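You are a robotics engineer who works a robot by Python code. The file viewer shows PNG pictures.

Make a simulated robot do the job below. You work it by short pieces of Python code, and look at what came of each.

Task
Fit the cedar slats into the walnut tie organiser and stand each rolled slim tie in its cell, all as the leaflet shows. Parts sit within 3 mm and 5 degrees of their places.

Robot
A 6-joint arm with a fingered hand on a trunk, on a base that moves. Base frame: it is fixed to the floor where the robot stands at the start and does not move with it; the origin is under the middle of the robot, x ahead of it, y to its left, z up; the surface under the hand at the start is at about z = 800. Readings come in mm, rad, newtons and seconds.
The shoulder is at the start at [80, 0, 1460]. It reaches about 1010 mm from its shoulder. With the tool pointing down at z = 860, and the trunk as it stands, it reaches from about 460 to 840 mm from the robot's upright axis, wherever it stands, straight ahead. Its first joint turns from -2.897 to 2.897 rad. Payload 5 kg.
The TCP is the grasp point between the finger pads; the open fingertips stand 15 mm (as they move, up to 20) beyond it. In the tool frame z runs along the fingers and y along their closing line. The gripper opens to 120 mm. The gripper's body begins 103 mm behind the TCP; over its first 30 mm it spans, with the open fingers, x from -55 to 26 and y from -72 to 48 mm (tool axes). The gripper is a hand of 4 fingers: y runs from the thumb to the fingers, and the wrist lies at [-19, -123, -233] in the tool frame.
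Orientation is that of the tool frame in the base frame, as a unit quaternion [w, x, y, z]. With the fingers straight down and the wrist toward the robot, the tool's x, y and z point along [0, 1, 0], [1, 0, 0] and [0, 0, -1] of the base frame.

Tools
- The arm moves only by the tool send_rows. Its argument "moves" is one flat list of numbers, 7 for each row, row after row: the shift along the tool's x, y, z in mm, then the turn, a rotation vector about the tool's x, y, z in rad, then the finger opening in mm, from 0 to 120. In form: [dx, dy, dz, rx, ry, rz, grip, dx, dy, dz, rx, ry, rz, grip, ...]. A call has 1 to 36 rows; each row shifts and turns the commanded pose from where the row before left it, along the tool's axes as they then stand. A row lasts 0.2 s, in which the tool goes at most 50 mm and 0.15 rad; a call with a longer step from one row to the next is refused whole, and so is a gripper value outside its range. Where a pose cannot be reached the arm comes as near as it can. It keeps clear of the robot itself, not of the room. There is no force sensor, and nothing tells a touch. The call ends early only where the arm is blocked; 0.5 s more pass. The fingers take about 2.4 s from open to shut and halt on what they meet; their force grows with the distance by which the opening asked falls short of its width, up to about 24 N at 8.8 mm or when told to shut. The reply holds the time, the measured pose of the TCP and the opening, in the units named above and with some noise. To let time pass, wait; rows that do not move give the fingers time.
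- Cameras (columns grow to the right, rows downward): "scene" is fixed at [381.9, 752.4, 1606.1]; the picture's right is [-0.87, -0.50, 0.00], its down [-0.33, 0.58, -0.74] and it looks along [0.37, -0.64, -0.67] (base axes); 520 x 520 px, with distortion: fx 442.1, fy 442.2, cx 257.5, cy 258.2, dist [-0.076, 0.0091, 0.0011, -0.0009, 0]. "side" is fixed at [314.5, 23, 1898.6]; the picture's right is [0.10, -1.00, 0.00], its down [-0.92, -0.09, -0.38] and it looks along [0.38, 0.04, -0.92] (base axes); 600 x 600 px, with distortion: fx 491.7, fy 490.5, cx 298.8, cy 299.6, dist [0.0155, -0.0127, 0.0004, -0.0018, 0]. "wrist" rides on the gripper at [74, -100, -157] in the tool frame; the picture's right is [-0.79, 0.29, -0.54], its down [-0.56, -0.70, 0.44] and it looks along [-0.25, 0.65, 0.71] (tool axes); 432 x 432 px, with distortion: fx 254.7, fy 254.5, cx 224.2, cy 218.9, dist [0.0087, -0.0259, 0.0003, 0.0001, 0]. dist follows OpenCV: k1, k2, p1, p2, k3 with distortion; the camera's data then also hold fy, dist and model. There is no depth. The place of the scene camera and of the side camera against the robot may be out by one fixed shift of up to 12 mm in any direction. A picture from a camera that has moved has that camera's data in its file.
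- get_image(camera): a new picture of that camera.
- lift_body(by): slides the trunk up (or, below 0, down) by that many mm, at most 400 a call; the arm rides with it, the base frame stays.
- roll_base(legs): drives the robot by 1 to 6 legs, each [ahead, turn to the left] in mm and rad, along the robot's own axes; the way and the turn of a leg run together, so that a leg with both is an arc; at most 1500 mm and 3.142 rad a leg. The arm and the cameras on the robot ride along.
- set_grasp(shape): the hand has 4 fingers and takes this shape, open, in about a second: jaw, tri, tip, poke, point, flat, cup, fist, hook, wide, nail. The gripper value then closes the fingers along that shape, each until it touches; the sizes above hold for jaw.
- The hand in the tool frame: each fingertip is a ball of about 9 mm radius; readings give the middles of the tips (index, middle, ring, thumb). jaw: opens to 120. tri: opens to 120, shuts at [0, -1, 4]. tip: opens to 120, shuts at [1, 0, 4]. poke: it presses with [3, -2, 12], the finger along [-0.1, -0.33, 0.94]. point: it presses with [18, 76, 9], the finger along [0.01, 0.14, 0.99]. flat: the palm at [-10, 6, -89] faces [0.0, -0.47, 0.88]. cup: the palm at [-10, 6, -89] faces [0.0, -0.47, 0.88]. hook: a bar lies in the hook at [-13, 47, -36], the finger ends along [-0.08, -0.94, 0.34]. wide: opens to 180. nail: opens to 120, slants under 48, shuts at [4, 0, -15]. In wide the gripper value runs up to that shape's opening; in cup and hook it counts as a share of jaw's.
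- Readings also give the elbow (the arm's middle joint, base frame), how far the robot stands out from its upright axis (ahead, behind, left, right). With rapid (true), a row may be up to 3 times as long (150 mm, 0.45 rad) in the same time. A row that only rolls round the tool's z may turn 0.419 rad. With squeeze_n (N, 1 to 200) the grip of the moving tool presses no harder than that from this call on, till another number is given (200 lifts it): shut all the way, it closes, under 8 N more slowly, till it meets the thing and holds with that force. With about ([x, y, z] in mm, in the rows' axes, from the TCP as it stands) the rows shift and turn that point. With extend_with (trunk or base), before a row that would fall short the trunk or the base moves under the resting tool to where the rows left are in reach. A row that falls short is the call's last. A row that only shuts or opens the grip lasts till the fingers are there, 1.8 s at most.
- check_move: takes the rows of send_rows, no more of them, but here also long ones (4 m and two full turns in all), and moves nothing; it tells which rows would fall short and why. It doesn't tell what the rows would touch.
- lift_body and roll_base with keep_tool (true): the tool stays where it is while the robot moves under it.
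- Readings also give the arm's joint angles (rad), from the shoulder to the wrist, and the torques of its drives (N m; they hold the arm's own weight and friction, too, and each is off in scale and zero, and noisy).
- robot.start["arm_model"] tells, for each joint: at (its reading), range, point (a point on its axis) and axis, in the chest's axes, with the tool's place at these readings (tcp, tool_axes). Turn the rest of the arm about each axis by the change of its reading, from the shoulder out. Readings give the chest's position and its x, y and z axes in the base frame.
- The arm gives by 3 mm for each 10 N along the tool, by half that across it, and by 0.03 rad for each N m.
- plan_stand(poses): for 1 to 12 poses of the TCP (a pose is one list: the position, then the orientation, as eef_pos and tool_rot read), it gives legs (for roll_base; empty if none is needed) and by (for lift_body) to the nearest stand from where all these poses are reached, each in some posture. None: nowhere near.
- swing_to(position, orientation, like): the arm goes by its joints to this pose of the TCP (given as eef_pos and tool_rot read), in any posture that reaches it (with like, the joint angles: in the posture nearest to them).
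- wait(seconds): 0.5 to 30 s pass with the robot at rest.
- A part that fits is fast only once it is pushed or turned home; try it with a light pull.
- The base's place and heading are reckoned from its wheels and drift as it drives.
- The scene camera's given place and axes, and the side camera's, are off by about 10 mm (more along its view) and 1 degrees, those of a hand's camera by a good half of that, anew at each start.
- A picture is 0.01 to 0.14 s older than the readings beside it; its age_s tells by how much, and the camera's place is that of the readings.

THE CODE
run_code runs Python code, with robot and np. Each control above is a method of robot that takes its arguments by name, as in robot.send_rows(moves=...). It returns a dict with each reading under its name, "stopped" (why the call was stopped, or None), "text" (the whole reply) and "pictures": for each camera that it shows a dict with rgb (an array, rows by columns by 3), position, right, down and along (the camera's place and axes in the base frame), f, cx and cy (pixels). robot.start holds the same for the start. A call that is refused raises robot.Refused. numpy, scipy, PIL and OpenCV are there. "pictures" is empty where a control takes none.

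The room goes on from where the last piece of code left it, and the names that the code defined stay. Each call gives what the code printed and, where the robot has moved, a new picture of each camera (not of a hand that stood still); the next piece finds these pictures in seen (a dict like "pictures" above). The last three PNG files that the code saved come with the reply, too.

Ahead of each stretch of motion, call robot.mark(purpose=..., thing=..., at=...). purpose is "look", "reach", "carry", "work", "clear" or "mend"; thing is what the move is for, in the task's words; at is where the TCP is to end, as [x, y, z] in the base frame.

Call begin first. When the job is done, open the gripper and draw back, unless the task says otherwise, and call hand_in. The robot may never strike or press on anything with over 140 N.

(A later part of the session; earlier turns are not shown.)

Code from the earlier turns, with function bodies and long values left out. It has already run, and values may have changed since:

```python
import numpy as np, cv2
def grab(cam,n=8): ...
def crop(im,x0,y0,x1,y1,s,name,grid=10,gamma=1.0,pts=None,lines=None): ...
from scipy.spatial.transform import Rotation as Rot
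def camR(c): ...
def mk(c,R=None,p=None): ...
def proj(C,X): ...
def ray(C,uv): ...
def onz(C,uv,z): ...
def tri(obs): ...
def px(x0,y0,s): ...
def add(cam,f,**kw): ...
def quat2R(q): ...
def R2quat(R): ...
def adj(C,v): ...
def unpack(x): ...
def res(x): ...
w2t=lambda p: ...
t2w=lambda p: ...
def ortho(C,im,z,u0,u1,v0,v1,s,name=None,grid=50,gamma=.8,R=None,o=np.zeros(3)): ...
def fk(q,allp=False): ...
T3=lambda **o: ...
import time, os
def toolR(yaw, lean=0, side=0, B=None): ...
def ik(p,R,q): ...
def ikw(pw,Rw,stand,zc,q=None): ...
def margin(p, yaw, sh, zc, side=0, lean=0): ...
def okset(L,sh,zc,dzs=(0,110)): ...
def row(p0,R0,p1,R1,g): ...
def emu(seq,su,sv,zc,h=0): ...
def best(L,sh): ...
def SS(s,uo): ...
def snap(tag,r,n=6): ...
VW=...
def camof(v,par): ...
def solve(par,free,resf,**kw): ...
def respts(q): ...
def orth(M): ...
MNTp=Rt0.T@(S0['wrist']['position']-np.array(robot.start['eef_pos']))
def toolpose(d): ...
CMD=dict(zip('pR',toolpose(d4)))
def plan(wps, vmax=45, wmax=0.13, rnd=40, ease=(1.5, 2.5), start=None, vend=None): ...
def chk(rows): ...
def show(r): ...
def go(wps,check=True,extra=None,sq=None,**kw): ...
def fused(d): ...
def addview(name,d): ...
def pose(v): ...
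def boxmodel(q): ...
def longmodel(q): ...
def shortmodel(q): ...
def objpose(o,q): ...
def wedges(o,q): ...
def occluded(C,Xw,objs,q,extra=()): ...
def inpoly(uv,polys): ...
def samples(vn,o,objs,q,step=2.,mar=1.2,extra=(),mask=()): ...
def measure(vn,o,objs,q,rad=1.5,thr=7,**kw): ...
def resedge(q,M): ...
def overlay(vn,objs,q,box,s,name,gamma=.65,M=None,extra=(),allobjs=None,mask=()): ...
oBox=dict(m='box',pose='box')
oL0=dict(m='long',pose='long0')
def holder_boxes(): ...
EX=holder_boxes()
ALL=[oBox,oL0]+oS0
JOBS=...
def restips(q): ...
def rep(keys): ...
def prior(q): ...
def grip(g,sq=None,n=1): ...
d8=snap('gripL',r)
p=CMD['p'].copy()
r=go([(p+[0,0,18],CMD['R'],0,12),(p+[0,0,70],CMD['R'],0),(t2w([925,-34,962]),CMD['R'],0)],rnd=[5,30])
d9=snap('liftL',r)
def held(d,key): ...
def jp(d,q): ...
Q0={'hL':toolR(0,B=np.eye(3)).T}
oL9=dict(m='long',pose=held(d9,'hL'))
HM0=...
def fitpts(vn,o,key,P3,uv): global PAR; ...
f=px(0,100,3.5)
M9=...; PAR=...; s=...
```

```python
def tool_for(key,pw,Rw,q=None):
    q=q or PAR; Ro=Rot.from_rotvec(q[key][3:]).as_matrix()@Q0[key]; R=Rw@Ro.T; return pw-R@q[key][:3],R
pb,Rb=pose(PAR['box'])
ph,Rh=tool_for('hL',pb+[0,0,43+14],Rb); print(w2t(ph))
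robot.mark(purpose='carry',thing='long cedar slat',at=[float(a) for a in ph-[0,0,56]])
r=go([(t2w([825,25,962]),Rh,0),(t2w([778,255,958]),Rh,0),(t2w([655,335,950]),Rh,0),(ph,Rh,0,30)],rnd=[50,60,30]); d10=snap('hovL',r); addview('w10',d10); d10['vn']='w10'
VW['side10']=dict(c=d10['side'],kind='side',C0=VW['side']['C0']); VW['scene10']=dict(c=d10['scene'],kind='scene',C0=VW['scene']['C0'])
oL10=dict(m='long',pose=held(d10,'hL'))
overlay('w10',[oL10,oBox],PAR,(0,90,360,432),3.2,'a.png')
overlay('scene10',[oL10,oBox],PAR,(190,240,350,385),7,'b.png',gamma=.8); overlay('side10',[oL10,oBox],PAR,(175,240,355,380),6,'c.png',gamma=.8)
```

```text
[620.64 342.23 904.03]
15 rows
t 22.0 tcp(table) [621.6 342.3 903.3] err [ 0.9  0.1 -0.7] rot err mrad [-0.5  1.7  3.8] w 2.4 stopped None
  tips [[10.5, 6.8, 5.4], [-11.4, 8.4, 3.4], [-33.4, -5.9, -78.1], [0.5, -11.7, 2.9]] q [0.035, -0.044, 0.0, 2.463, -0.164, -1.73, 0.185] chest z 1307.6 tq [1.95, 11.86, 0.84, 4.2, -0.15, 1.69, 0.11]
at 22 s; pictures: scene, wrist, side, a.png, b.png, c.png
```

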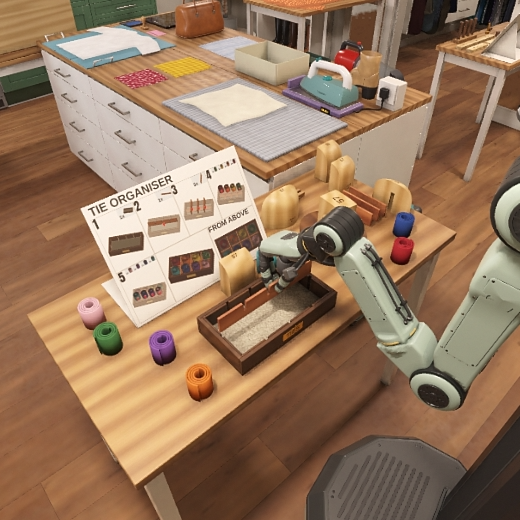

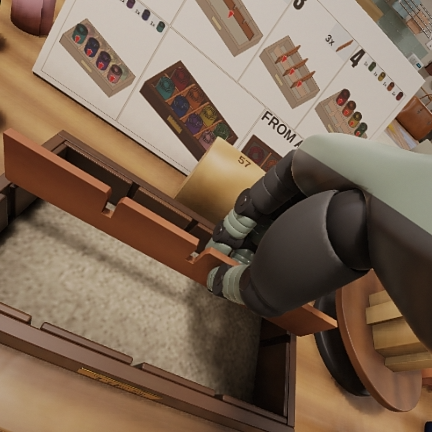

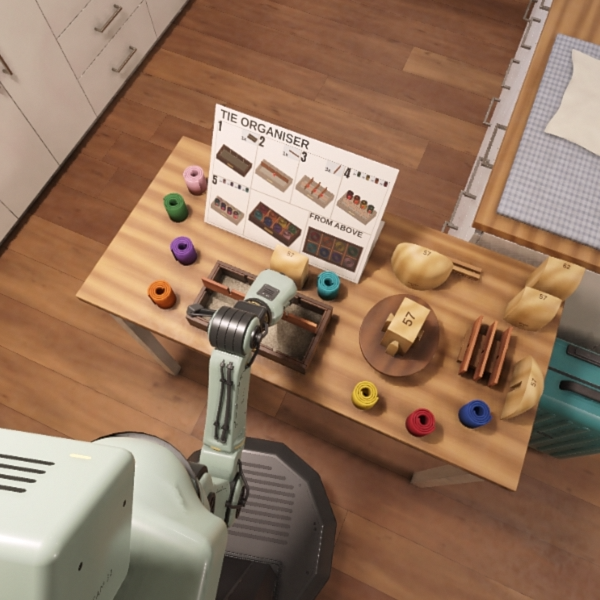

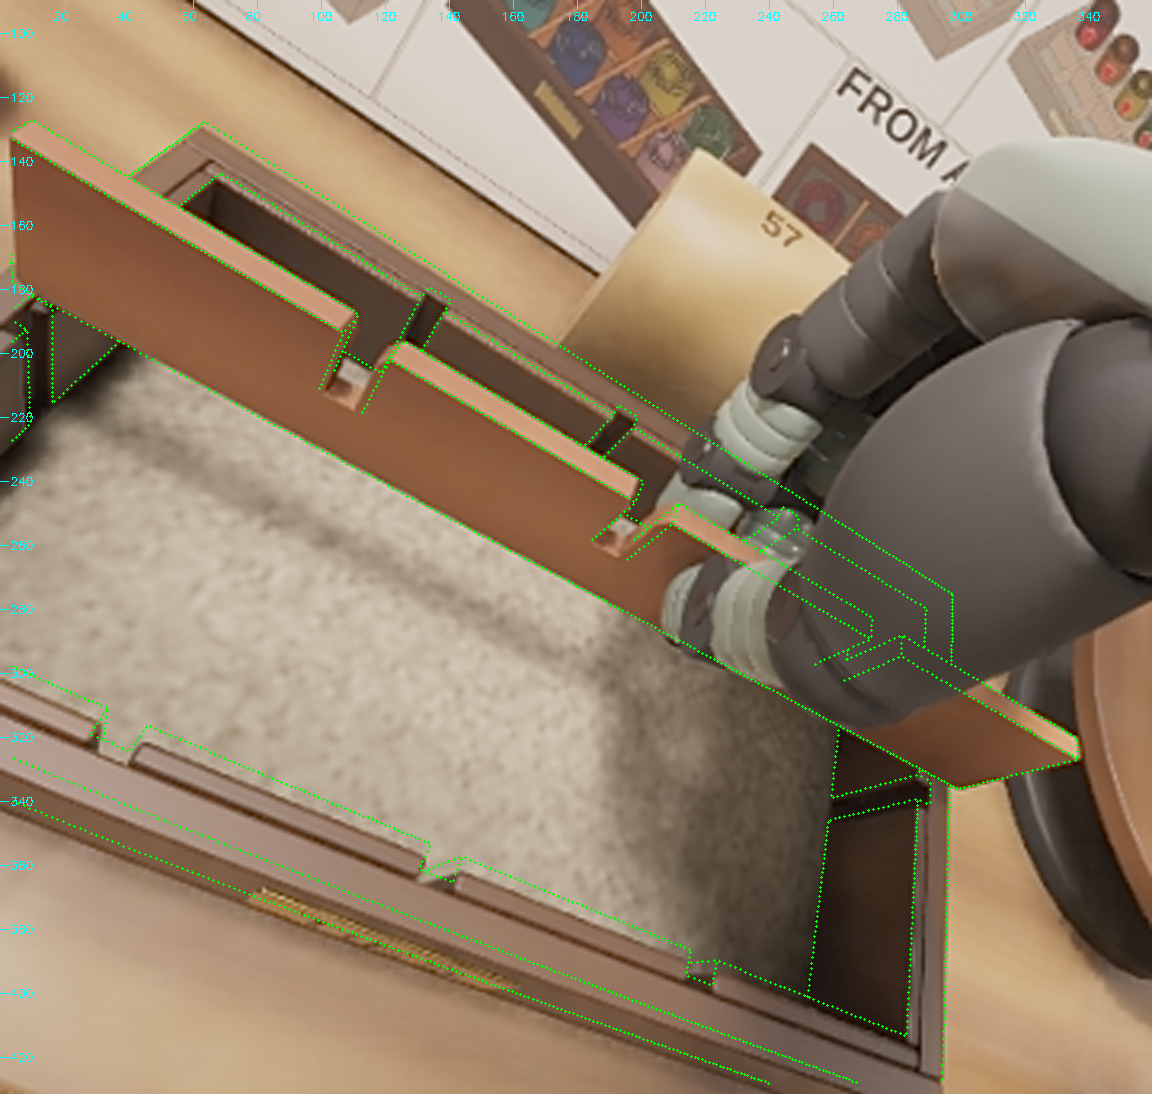

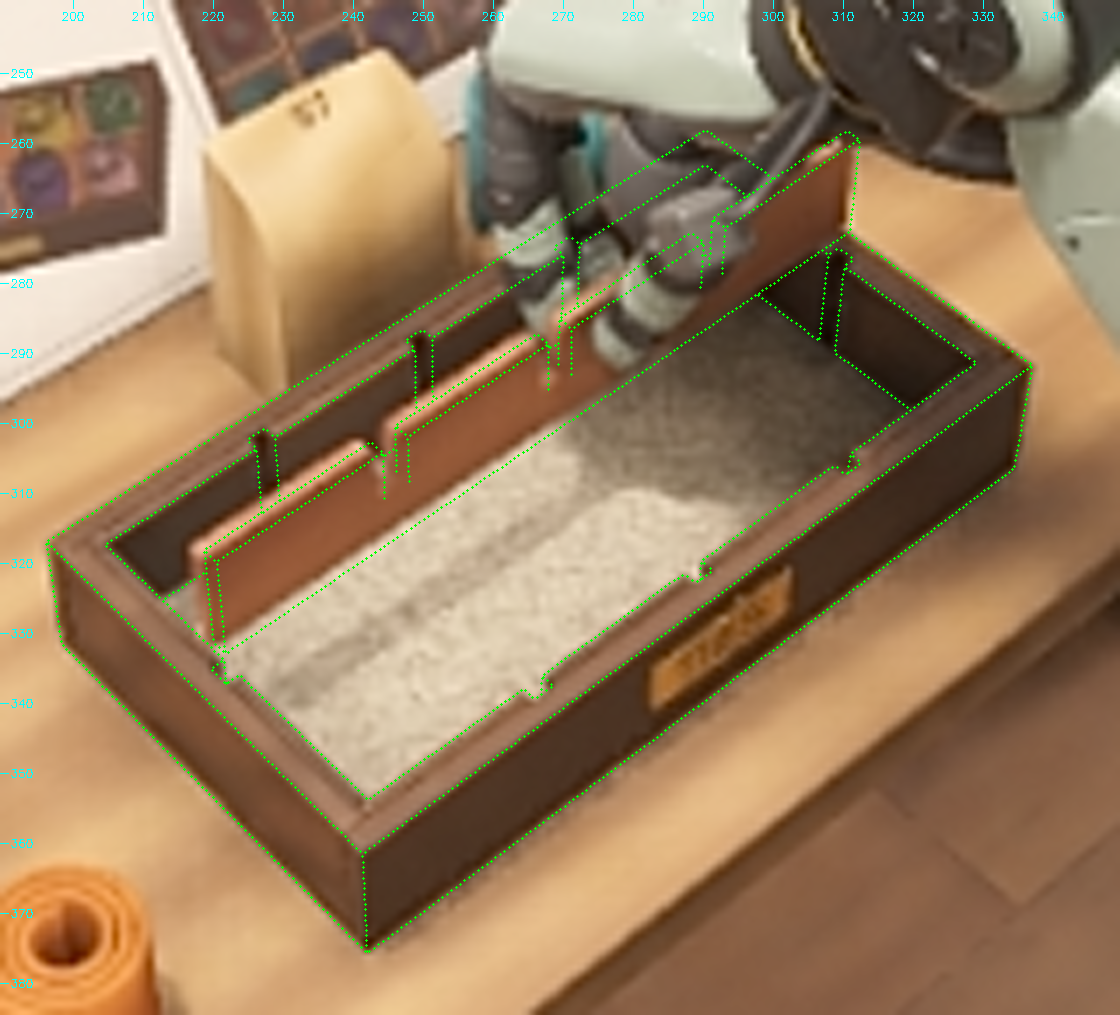

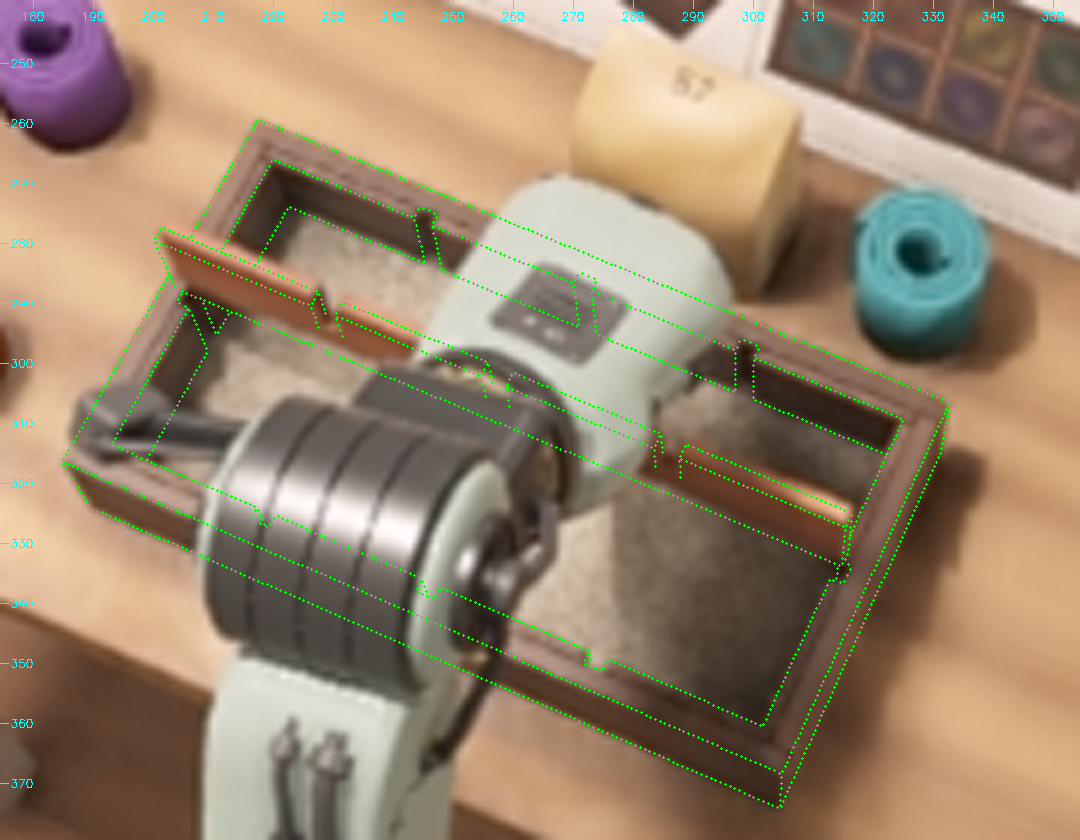

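```python
f=px(0,90,3.2)
a,b,H,w,l,D,gw,pitch=PAR['boxd']; ai=a-w-l; bi=b-w-l
PK10=(np.array([(a,b,0),(-a,-b,0),(-ai,-bi,0),(-ai,72,0),(-ai,64,0),(-ai,4,0),(-ai,-4,0),(-ai,-64,0),(-ai,-72,0),(ai,72,0),(ai,64,0)]),np.array([f(*x) for x in [(203,124),(941,1084),(907,1040),(100,721),(141,740),(423,860),(458,873),(689,964),(715,975),(424,298),(446,313)]]))
def respk(q):
    p,R=pose(q['box']); return ((proj(camof(VW['w10'],q),PK10[0]@R.T+p)-PK10[1])/.5).ravel()
PAR['longd'][3]=8.5
HM26=[[(198,300),(203,279),(230,275),(228,262),(208,245),(215,210),(240,175),(300,130),(432,130),(432,360),(330,320),(290,330),(260,336),(235,328),(205,322)]]
hA7=[[(0,130),(110,195),(160,235),(186,262),(186,300),(0,400)]]
handS9=[[(283,100),(316,100),(314,143),(307,154),(302,162),(296,160),(286,154)]]
handT9=[[(451,226),(458,218),(470,224),(483,226),(484,200),(540,200),(540,280),(460,270),(479,250),(482,238),(460,234)]]
handS10=[[(254,240),(350,240),(350,290),(333,262),(312,262),(308,256),(300,270),(293,281),(283,293),(274,293),(268,288),(260,278),(255,268)]]
handT10=[[(183,313),(188,301),(215,305),(243,298),(252,275),(266,266),(292,276),(300,292),(287,305),(284,318),(272,328),(268,340),(258,350),(250,380),(205,380),(205,320)]]
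oL0all=[oL0]
JOBS2=JOBS+[('w7',oL0,HM26+hA7+[[(180,255),(290,330),(280,340),(175,275)]])]
PAR['hL10']=PAR['hL'].copy(); Q0['hL10']=Q0['hL']; oL10=dict(m='long',pose=held(d10,'hL10'))
M=[measure(vn,o,ALL,PAR,rad=1.2,mask=mk_,extra=EX) for vn,o,mk_ in JOBS2]
M+=[measure('w9',oL9,[oL9],PAR,rad=1.2,mask=HM0),measure('w10',oL10,[oL10],PAR,rad=1.2,mask=HM0),measure('scene9',oL9,[oL9],PAR,rad=1.1,mask=handS9),measure('side9',oL9,[oL9],PAR,rad=1.1,mask=handT9)]
prior1=prior
def prior(q): return np.r_[prior1(q),(q['hL10']-q['hL'])/[.1,.1,.1,.002,.001,.001]]
t0=time.time()
PAR,sd,s=solve(PAR,list(PAR),lambda q:np.r_[respts(q)*.7,resedge(q,M),restips(q),prior(q),respk(q)],max_nfev=10)
print(time.time()-t0,s.cost,respk(PAR))
def jobs10(rad):
    O=[oBox,oL10]
    return [measure('w10',oBox,O,PAR,rad=rad,mask=HM0),measure('scene10',oL10,O,PAR,rad=1.1,mask=handS10),measure('side10',oL10,O,PAR,rad=1.1,mask=handT10),measure('scene10',oBox,O,PAR,rad=1.1,mask=handS10),measure('side10',oBox,O,PAR,rad=1.1,mask=handT10)]
for rad in (1.6,1.1):
    M10=jobs10(rad)
    PAR,sd,s=solve(PAR,list(PAR),lambda q:np.r_[respts(q)*.7,resedge(q,M+M10),restips(q),prior(q)],max_nfev=8); print(time.time()-t0,s.cost,len(s.fun))
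rep([k for k in PAR if k!='X'])
def rel(o,q=None,ref=oBox):
    q=q or PAR; p,R=objpose(o,q); pb,Rb=objpose(ref,q); return Rb.T@(p-pb),Rot.from_matrix(Rb.T@R).as_rotvec()*1000
print(rel(oL10))
overlay('w10',[oL10,oBox],PAR,(0,110,350,432),3.5,'a.png',M=M+M10)
overlay('scene10',[oL10,oBox],PAR,(190,240,350,385),7,'b.png',gamma=.8); overlay('side10',[oL10,oBox],PAR,(175,240,355,380),6,'c.png',gamma=.8)
```

```text
17.589951753616333 428.08421109598373 [-1.66  0.46  0.37 25.67 -0.15  5.27 -0.23  0.    0.29 -0.71  1.58 -2.25  0.94 -1.75 -0.11 -0.84  0.83 -0.86 -3.59  2.01 -2.11  2.02]
32.371826171875 512.7002867876492 6732
42.709704875946045 507.47057346553936 6729
side [-1.66  1.04  0.85  0.04  5.36 -7.33] +- [1.4  1.76 1.77 2.16 2.23 1.75]
scene [ 2.17 -2.54  5.88 -3.76 -1.21  5.44] +- [1.2  1.4  1.75 2.39 1.82 2.04]
mount [ 0.96  9.92 -0.84 -2.33  6.51 -1.32] +- [1.46 1.55 1.55 0.81 0.75 1.83]
b0 [-4.1   0.18  0.  ] +- [1.33 1.63 0.  ]
b1 [-5.45  3.02 -0.02] +- [1.44 1.98 0.  ]
b2 [-2.57 -0.   -0.02] +- [1.75 1.88 0.  ]
zs [803.98 855.3  860.57 851.14 847.72 964.44] +- [1.48 1.67 1.5  1.72 2.36 1.52]
jwrist [ 0.31  0.64  0.05 -0.04  0.   -0.25] +- [1.24 1.38 1.49 0.8  0.8  0.59]
jw2 [-0.27  0.5  -0.13 -0.05  0.03 -0.48] +- [1.29 1.29 1.5  0.8  0.8  0.6 ]
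jw3 [ 2.36 -2.17 -0.11 -0.14 -0.   -0.22] +- [2.42 2.46 1.48 0.81 0.78 0.57]
jw4 [-0.54  0.13  1.73 -0.44 -0.16  0.21] +- [0.92 0.88 1.25 0.55 0.45 0.4 ]
jw5 [-0.    0.41 -0.96 -0.31 -0.1   0.04] +- [0.84 0.94 1.03 0.47 0.41 0.45]
boxd [ 78.52 146.57  52.1    8.19   5.13  43.15   7.74  68.  ] +- [0.1  0.17 0.36 0.08 0.07 0.17 0.1  0.08]
box [615.78 366.27 856.33  -0.03   0.72  -2.11] +- [1.47 1.12 1.34 0.77 1.08 1.78]
longd [274.61   5.9   43.42   8.23  20.49] +- [0.36 0.04 0.21 0.11 3.05]
long0 [938.24  -9.09 849.99  -4.36  -3.82 -25.92] +- [1.23 1.04 1.36 2.24 3.26 2.36]
shortd [138.22   6.02  43.39   9.2   22.47] +- [0.4  0.08 0.23 1.03 0.91]
s10 [745.23 -96.09 850.55   5.41  -0.97   9.84] +- [1.22 1.09 1.4  6.01 3.07 3.09]
s20 [ 745.37 -129.99  851.06   -4.39    0.35    4.27] +- [1.22 1.11 1.38 6.39 2.79 3.12]
s30 [ 744.97 -163.77  850.94   -0.82    0.46    9.42] +- [1.23 1.12 1.4  6.32 2.79 3.03]
jw6 [ 0.47 -0.51 -0.38  0.42  0.32  0.03] +- [0.99 1.07 0.87 0.43 0.41 0.39]
jw7 [ 0.01 -0.09  1.33 -0.03 -0.16  0.17] +- [0.92 0.96 1.09 0.37 0.38 0.39]
jw8 [-0.  0. -0.  0.  0.  0.] +- [1.  1.  1.  0.5 0.5 0.5]
jw9 [ 0.39  0.1   0.01 -0.05  0.18 -0.18] +- [1.04 0.96 0.94 0.39 0.43 0.43]
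hL [ 25.04  -3.46  -8.57  59.95 -17.55 -50.64] +- [1.04 1.23 1.32 3.44 1.46 2.17]
jw10 [-0.76  0.13 -0.77  0.49 -0.21  0.07] +- [1.01 0.85 1.05 0.69 0.45 0.38]
hL10 [ 25.06  -3.4   -8.57  58.15 -19.76 -47.56] +- [1.04 1.23 1.32 3.36 1.44 2.17]
(array([ 3.47,  1.13, 55.64]), array([-10.47,  -0.53,  -4.02]))
at 22 s; pictures: a.png, b.png, c.png
```

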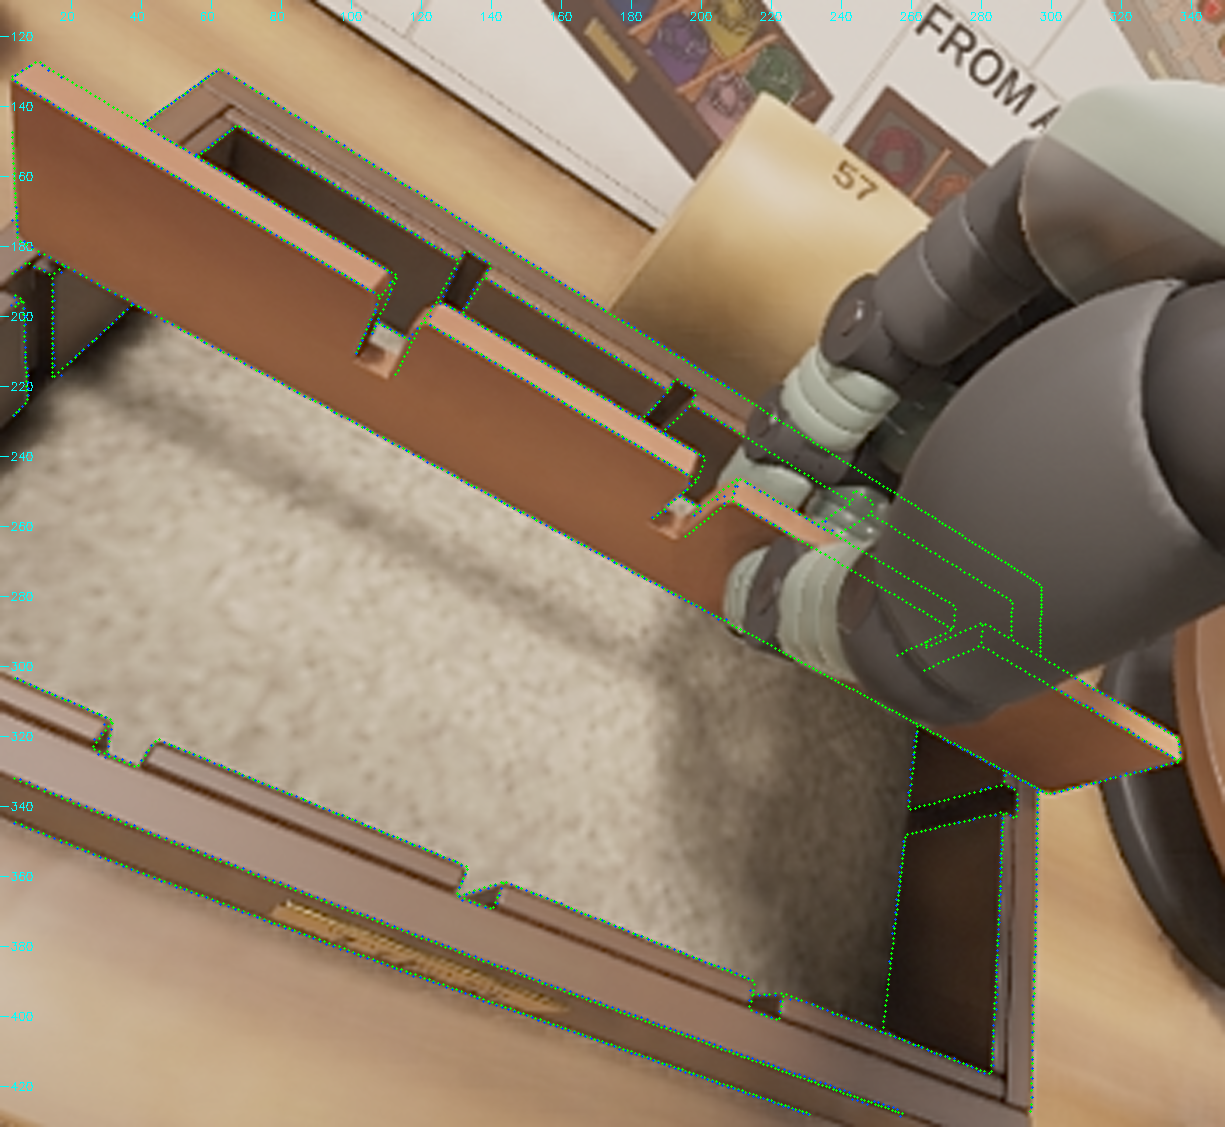

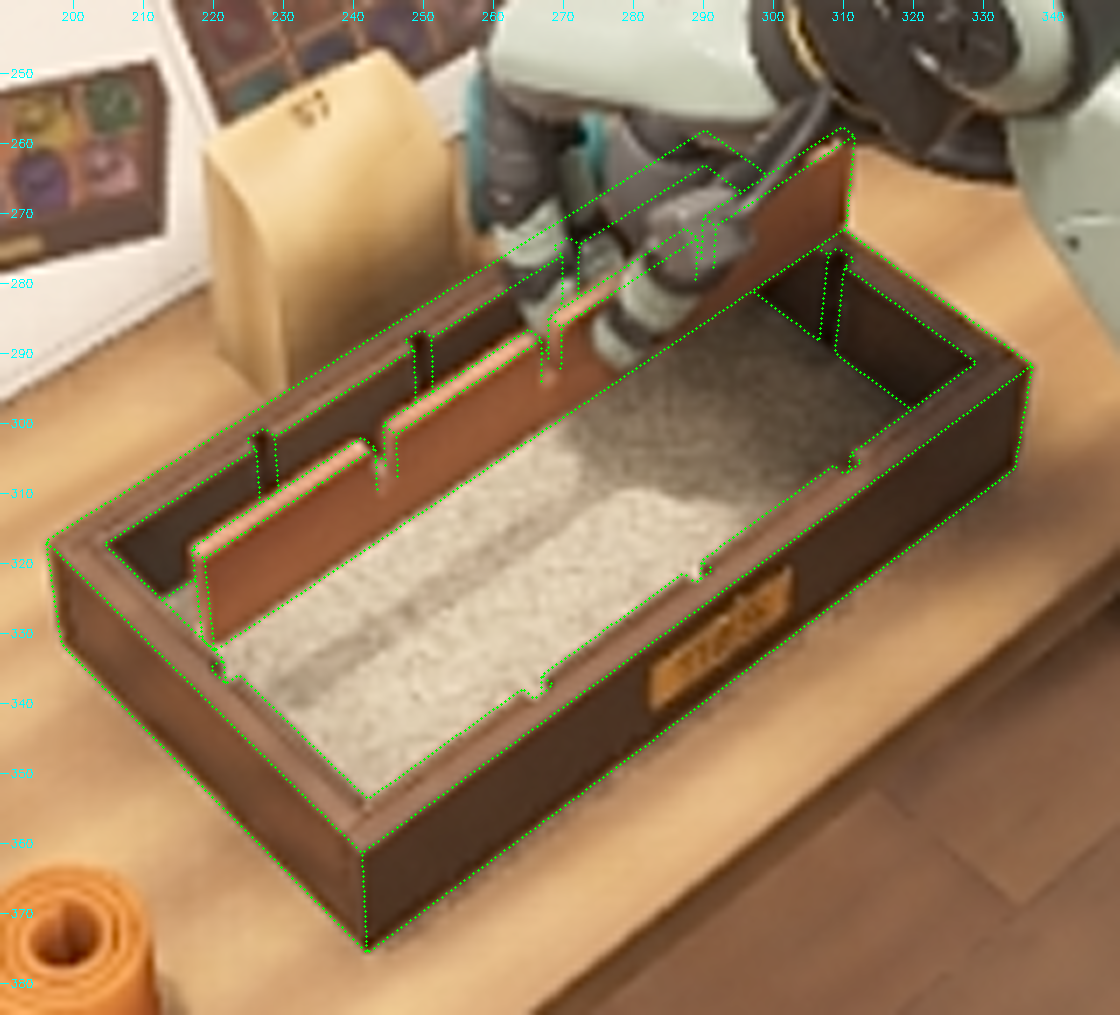

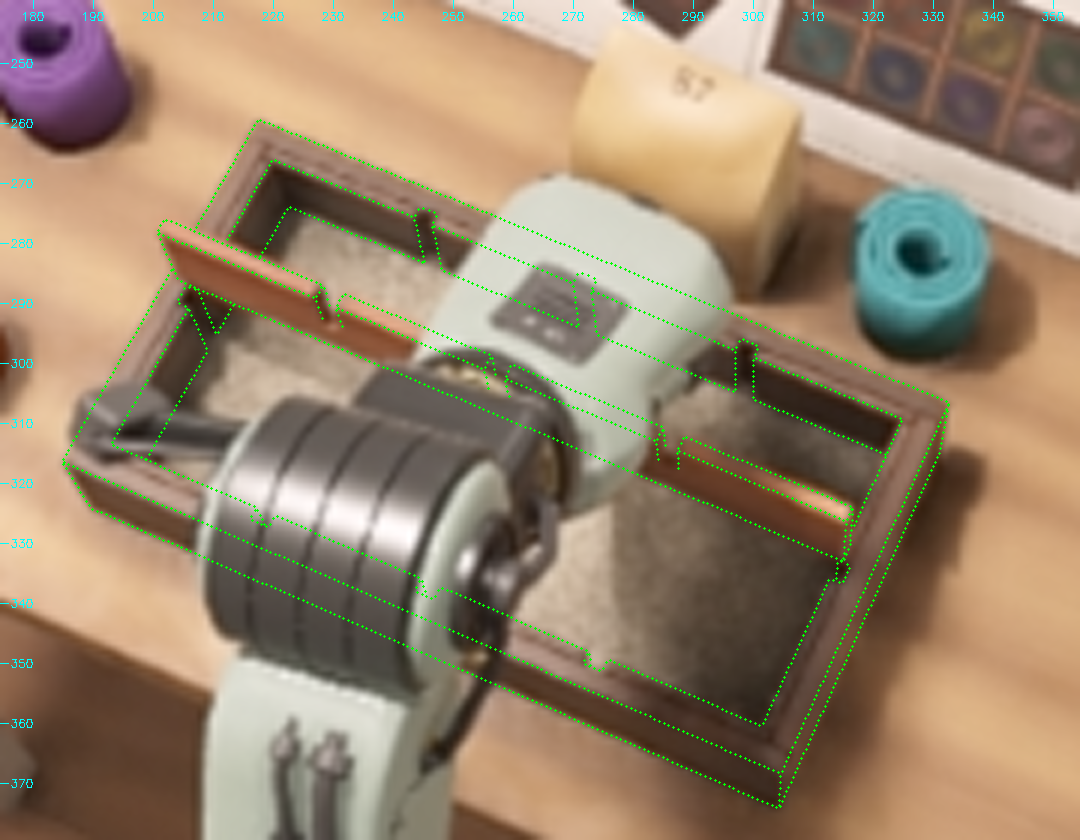

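```python
NV=[10]
def newviews(tag,r):
    NV[0]+=1; n=NV[0]; d=snap(tag,r); addview('w%d'%n,d); d['vn']='w%d'%n; d['n']=n
    for c in('side','scene'): VW[c+str(n)]=dict(c=d[c],kind=c,C0=VW[c]['C0'])
    return d
def correct(o,tgt,rot=(0,0,0)):
    # commanded pose that puts object o at tgt (box frame)
    p,R=objpose(o,PAR); pb,Rb=pose(PAR['box']); pt=pb+Rb@np.array(tgt,float); Rt=Rb@Rot.from_rotvec(rot).as_matrix()
    dR=Rt@R.T; return pt+dR@(CMD['p']-p),dR@CMD['R']
def shiftmask(mask,vn0,dA,dB,kind):
    C=camof(VW[kind],PAR); s=proj(C,dB['p'])[0]-proj(C,dA['p'])[0]; return [[(x+s[0],y+s[1]) for x,y in P_] for P_ in mask]
def localfit(d,key0,m,others,mw,ms,mt,rads=(2,1.3,1.0),fixed=True,soft=1):
    global PAR,sd
    n=d['n']; key='h%d'%n; PAR[key]=PAR[key0].copy(); Q0[key]=Q0[key0]; o=dict(m=m,pose=held(d,key)); O=[o]+others; j=VW[d['vn']]['jit']; h0=PAR[key0].copy()
    for rad in rads:
        Ml=[measure(d['vn'],x,O,PAR,rad=rad,mask=mw) for x in O]
        if fixed: Ml+=[measure('scene%d'%n,o,O,PAR,rad=1.1,mask=ms),measure('side%d'%n,o,O,PAR,rad=1.1,mask=mt)]
        PAR,sd,s=solve(PAR,[key,j],lambda q:np.r_[resedge(q,Ml),q[j]/([.002]*3+[1.]*3),(q[key]-h0)/np.array([1,1,1,.03,.03,.03])/soft],max_nfev=15)
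    rep([key,j]); print('cost',s.cost,len(s.fun),'rel',*rel(o)); return o,key,Ml
p,R=correct(oL10,(0,0,46.5))
r=go([(p,R,0,8)],ease=(1,1)); d11=newviews('hovL2',r)
oL11,k11,M11=localfit(d11,'hL10','long',[oBox],HM0,shiftmask(handS10,0,d10,d11,'scene'),shiftmask(handT10,0,d10,d11,'side'))
overlay('w11',[oL11,oBox],PAR,(0,150,60,230),12,'a.png',gamma=.5); overlay('w11',[oL11,oBox],PAR,(250,300,340,360),12,'b.png',gamma=.5)
```

```text
3 rows
t 23.0 tcp(table) [617.3 343.1 892.2] err [ 0.   1.9 -2.4] rot err mrad [ 0.3  2.8 -2.6] w 2.4 stopped None
  tips [[10.5, 6.8, 5.4], [-11.4, 8.4, 3.4], [-33.4, -5.9, -78.1], [0.5, -12.3, 3.2]] q [0.045, -0.073, 0.0, 2.456, -0.147, -1.691, 0.194] chest z 1307.6 tq [1.73, 10.81, 1.2, 5.51, -0.26, 1.75, 0.01]
h11 [ 25.71  -3.05  -8.18  58.33 -25.55 -36.62] +- [0.09 0.09 0.14 2.7  1.2  0.76]
jw11 [-0.43  0.41 -0.09 -0.15 -0.34  0.21] +- [0.78 0.73 0.37 0.15 0.18 0.13]
cost 130.5693519575434 1549 rel [ 0.27  1.22 45.35] [ -3.02   1.79 -15.1 ]
at 23 s; pictures: scene, wrist, side, a.png, b.png
```

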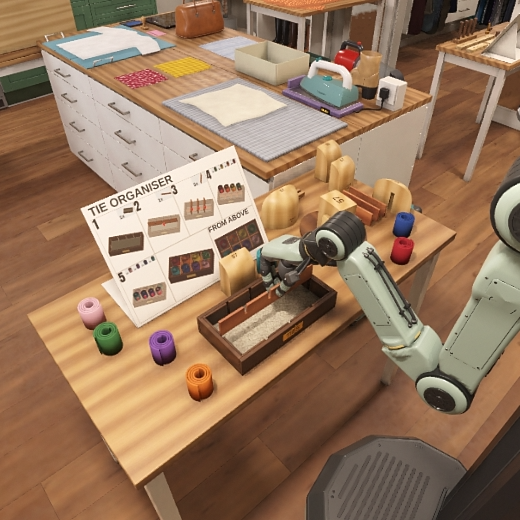

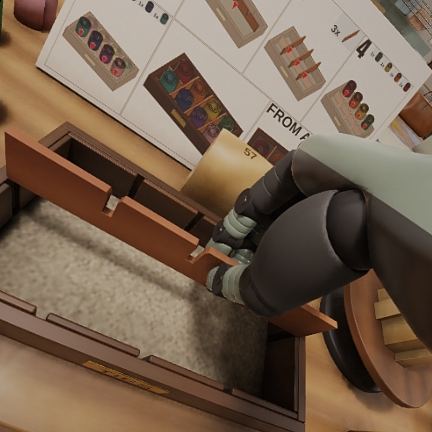

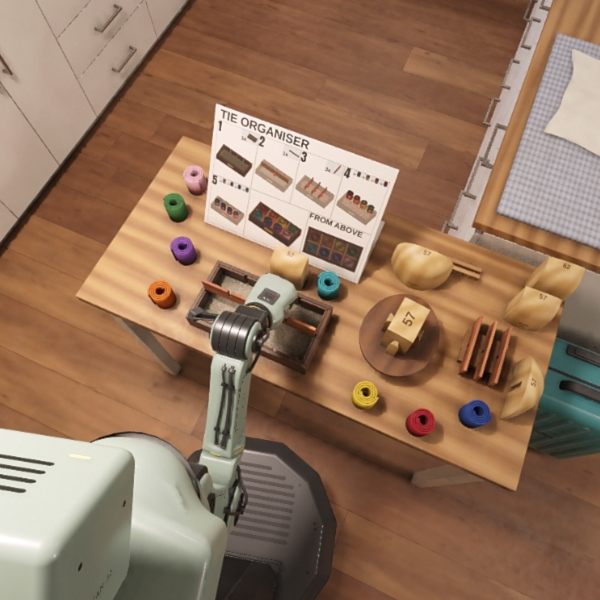

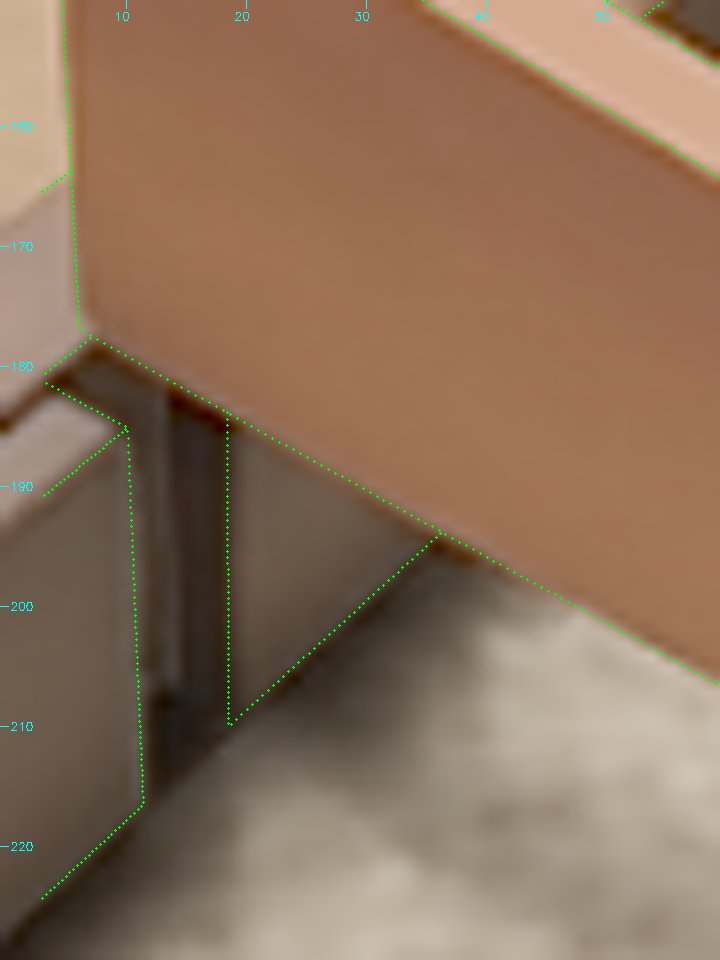

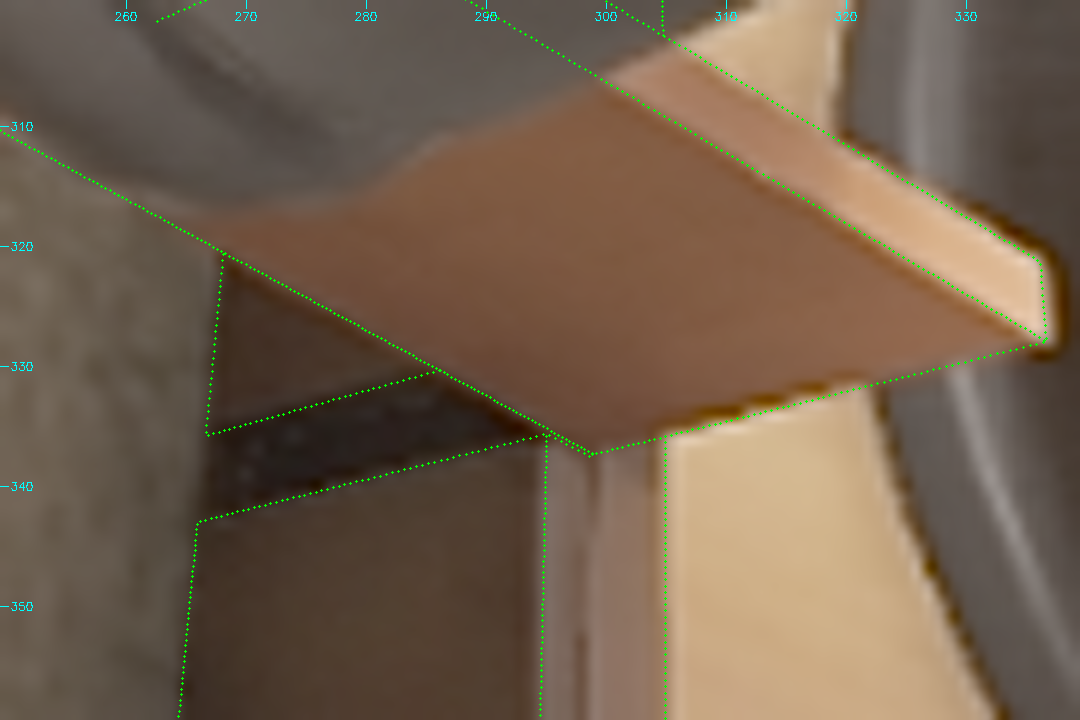

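```python
p,R=correct(oL11,(0,0,45.0))
r=go([(p,R,0,8)],ease=(1,1)); d12=newviews('hovL3',r)
oL12,k12,M12=localfit(d12,k11,'long',[oBox],HM0,shiftmask(handS10,0,d10,d12,'scene'),shiftmask(handT10,0,d10,d12,'side'))
overlay('w12',[oL12,oBox],PAR,(0,150,60,230),12,'a.png',gamma=.5); overlay('w12',[oL12,oBox],PAR,(250,300,340,360),12,'b.png',gamma=.5)
```

```text
2 rows
t 23.9 tcp(table) [617.6 340.5 891.9] err [ 0.2  0.4 -2.3] rot err mrad [ 0.3 -0.9 -0.5] w 2.4 stopped None
  tips [[10.5, 6.8, 5.4], [-11.4, 8.4, 3.4], [-33.4, -5.9, -78.1], [0.5, -12.3, 3.2]] q [0.066, -0.08, 0.0, 2.459, -0.12, -1.681, 0.175] chest z 1307.6 tq [1.71, 10.97, 1.85, 5.33, -0.29, 1.84, 0.16]
h12 [ 25.76  -3.    -8.15  58.89 -25.96 -36.29] +- [0.1  0.09 0.14 2.67 1.2  0.76]
jw12 [ 0.35  0.76  0.4   0.35 -0.81  0.91] +- [0.79 0.73 0.38 0.15 0.19 0.13]
cost 128.24112626162344 1534 rel [ 0.13 -1.23 45.77] [ 2.54 -2.81  0.12]
at 24 s; pictures: scene, wrist, side, a.png, b.png
```

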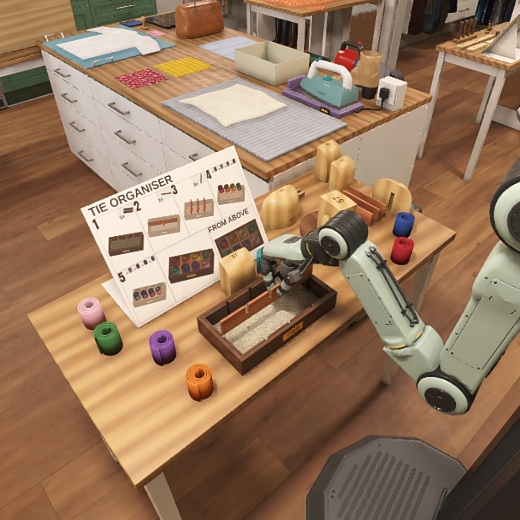

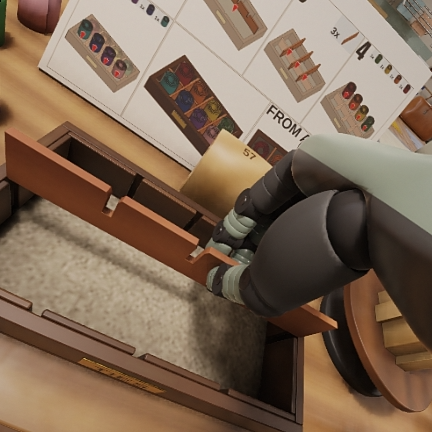

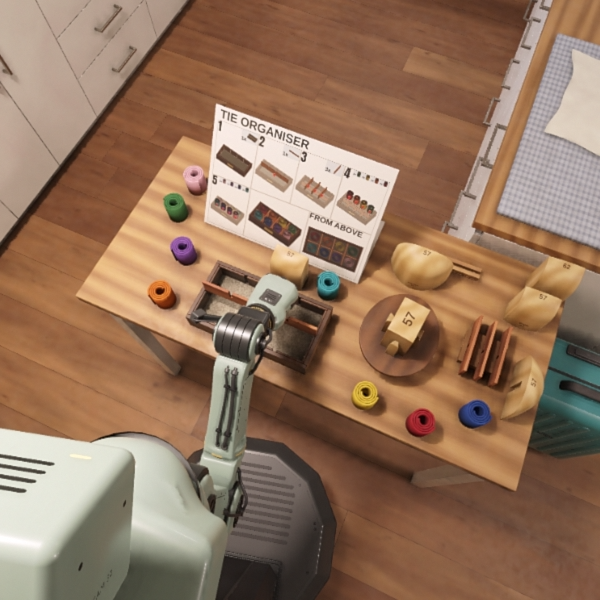

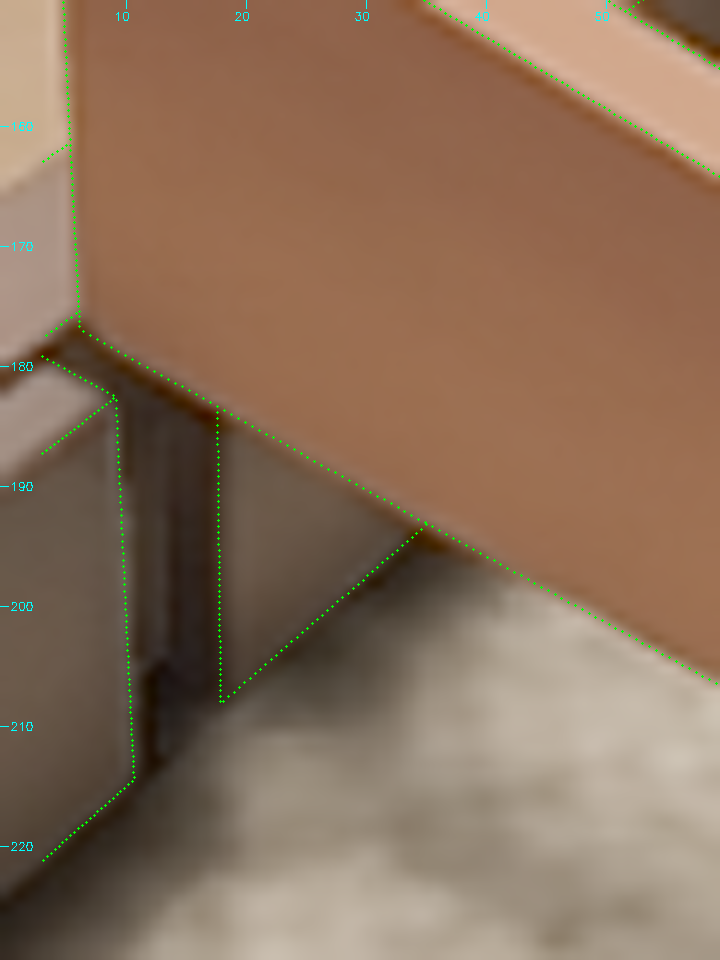

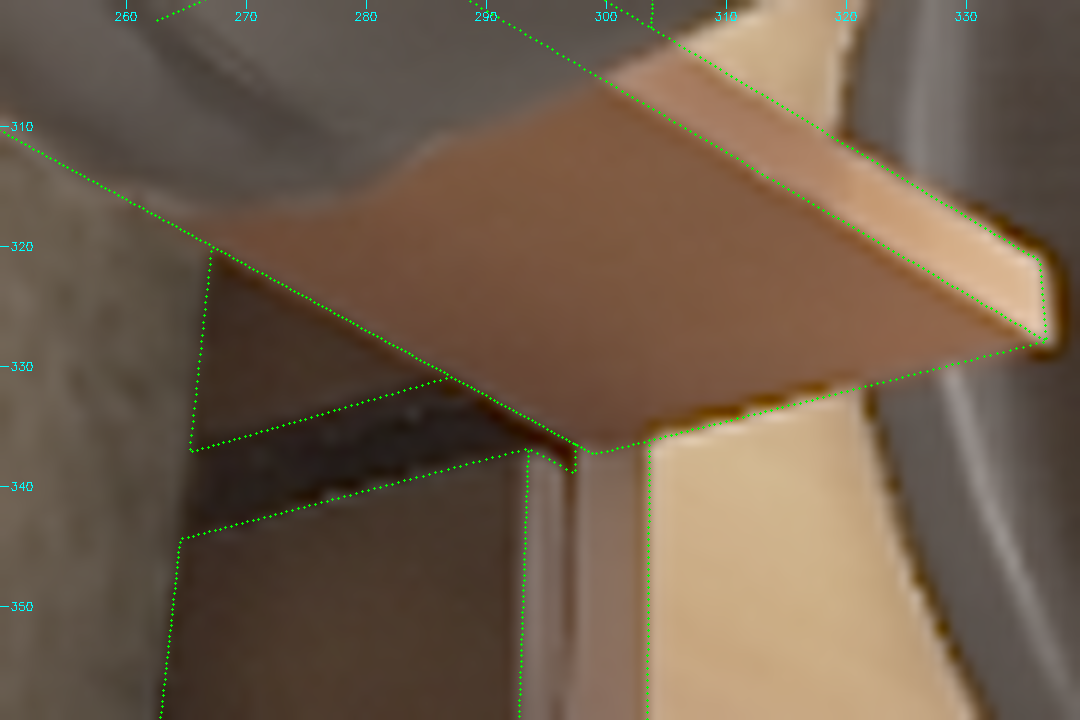

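```python
pb,Rb=pose(PAR['box']); p=CMD['p']+Rb@np.array([-.1,1.3,0])
r=go([(p+[0,0,-.5],CMD['R'],0,1.5),(p+[0,0,-5.5],CMD['R'],0,2.5)],ease=(.5,.5),rnd=.1); d13=newviews('inL1',r)
oL13,k13,M13=localfit(d13,k12,'long',[oBox],HM0,shiftmask(handS10,0,d10,d13,'scene'),shiftmask(handT10,0,d10,d13,'side'))
overlay('w13',[oL13,oBox],PAR,(0,150,60,230),12,'a.png',gamma=.5); overlay('w13',[oL13,oBox],PAR,(250,300,340,360),12,'b.png',gamma=.5)
```

```text
4 rows
t 24.9 tcp(table) [619.4 341.9 888.4] err [ 2.1  0.6 -0.3] rot err mrad [ 0.3 -0.9 -0.5] w 2.4 stopped None
  tips [[10.5, 6.8, 5.4], [-11.4, 8.4, 3.4], [-33.4, -5.9, -78.1], [0.5, -12.3, 3.2]] q [0.061, -0.089, 0.0, 2.449, -0.122, -1.662, 0.18] chest z 1307.6 tq [1.39, 10.0, 1.47, 5.23, -0.18, 1.87, 0.11]
h13 [ 25.82  -2.98  -8.09  59.44 -26.5  -35.86] +- [0.09 0.09 0.14 2.73 1.22 0.76]
jw13 [ 0.13 -0.48 -0.35 -0.37 -0.72 -0.13] +- [0.77 0.72 0.37 0.14 0.18 0.14]
cost 164.06583053429037 1543 rel [ 0.3   0.06 40.56] [ 1.94 -2.55 -0.09]
at 25 s; pictures: scene, wrist, side, a.png, b.png
```

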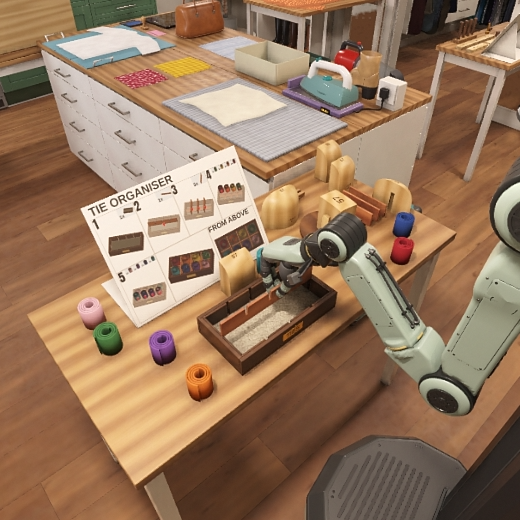

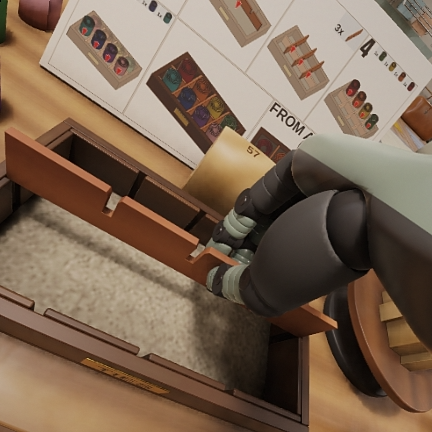

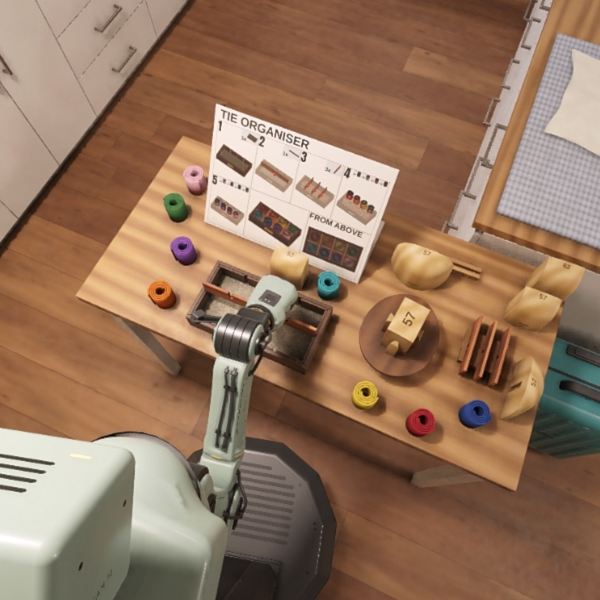

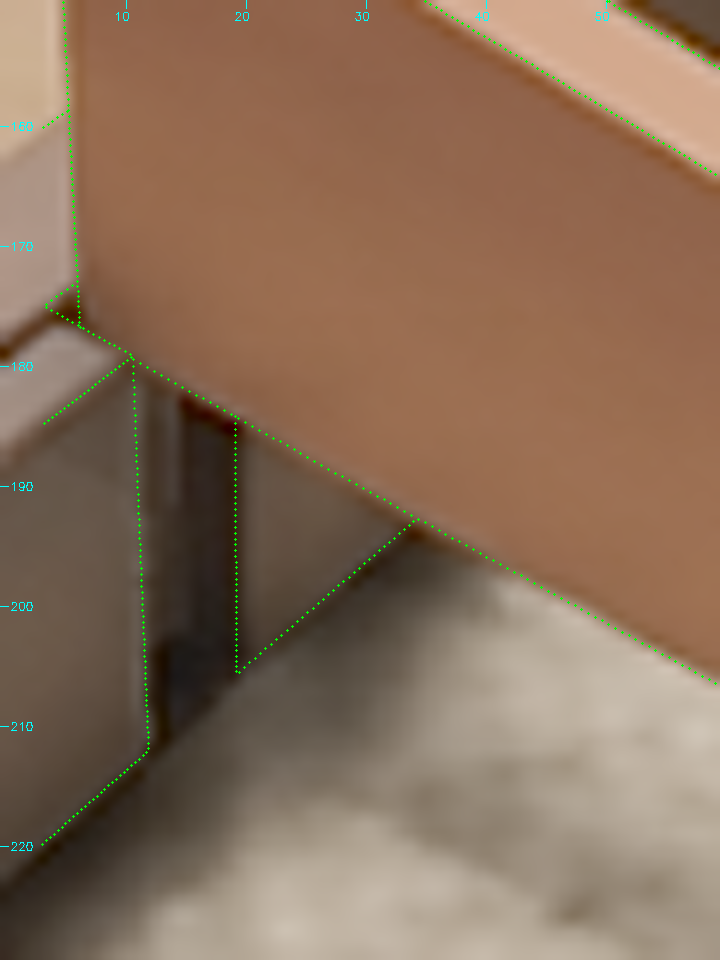

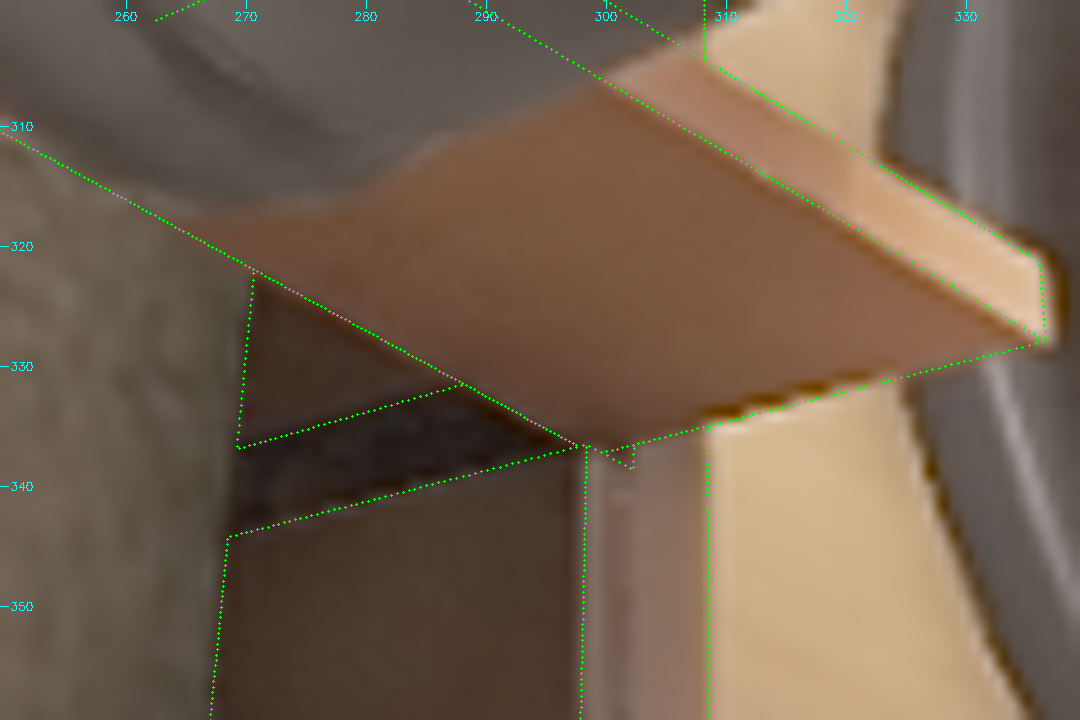

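```python
p=CMD['p']+Rb@np.array([-.2,0,-40.2])
r=go([(p,CMD['R'],0,9)],ease=(1,2)); d14=newviews('inL2',r)
oL14,k14,M14=localfit(d14,k13,'long',[oBox],HM0,shiftmask(handS10,0,d10,d14,'scene'),shiftmask(handT10,0,d10,d14,'side'))
overlay('w14',[oL14,oBox],PAR,(0,70,380,432),3,'a.png',gamma=.6)
```

```text
6 rows
t 26.4 tcp(table) [618.  339.7 847. ] err [ 0.9 -1.6 -1.5] rot err mrad [ 3.1 -0.5 -0.4] w 2.7 stopped None
  tips [[10.5, 6.8, 5.4], [-11.4, 8.4, 3.4], [-33.4, -5.9, -78.1], [0.5, -12.3, 3.2]] q [0.061, -0.161, 0.0, 2.375, -0.122, -1.515, 0.197] chest z 1307.6 tq [1.09, 8.45, 1.65, 6.18, -0.18, 1.15, 0.1]
h14 [ 25.98  -2.9   -8.35  57.05 -30.77 -35.67] +- [0.1  0.1  0.15 2.71 1.52 1.14]
jw14 [-1.29  0.27 -1.19  0.17  0.03  0.88] +- [0.62 0.59 0.36 0.09 0.13 0.11]
cost 142.90585359535683 1628 rel [-0.39 -0.2   0.87] [-2.71 -5.7  -1.26]
at 26 s; pictures: scene, wrist, side, a.png
```

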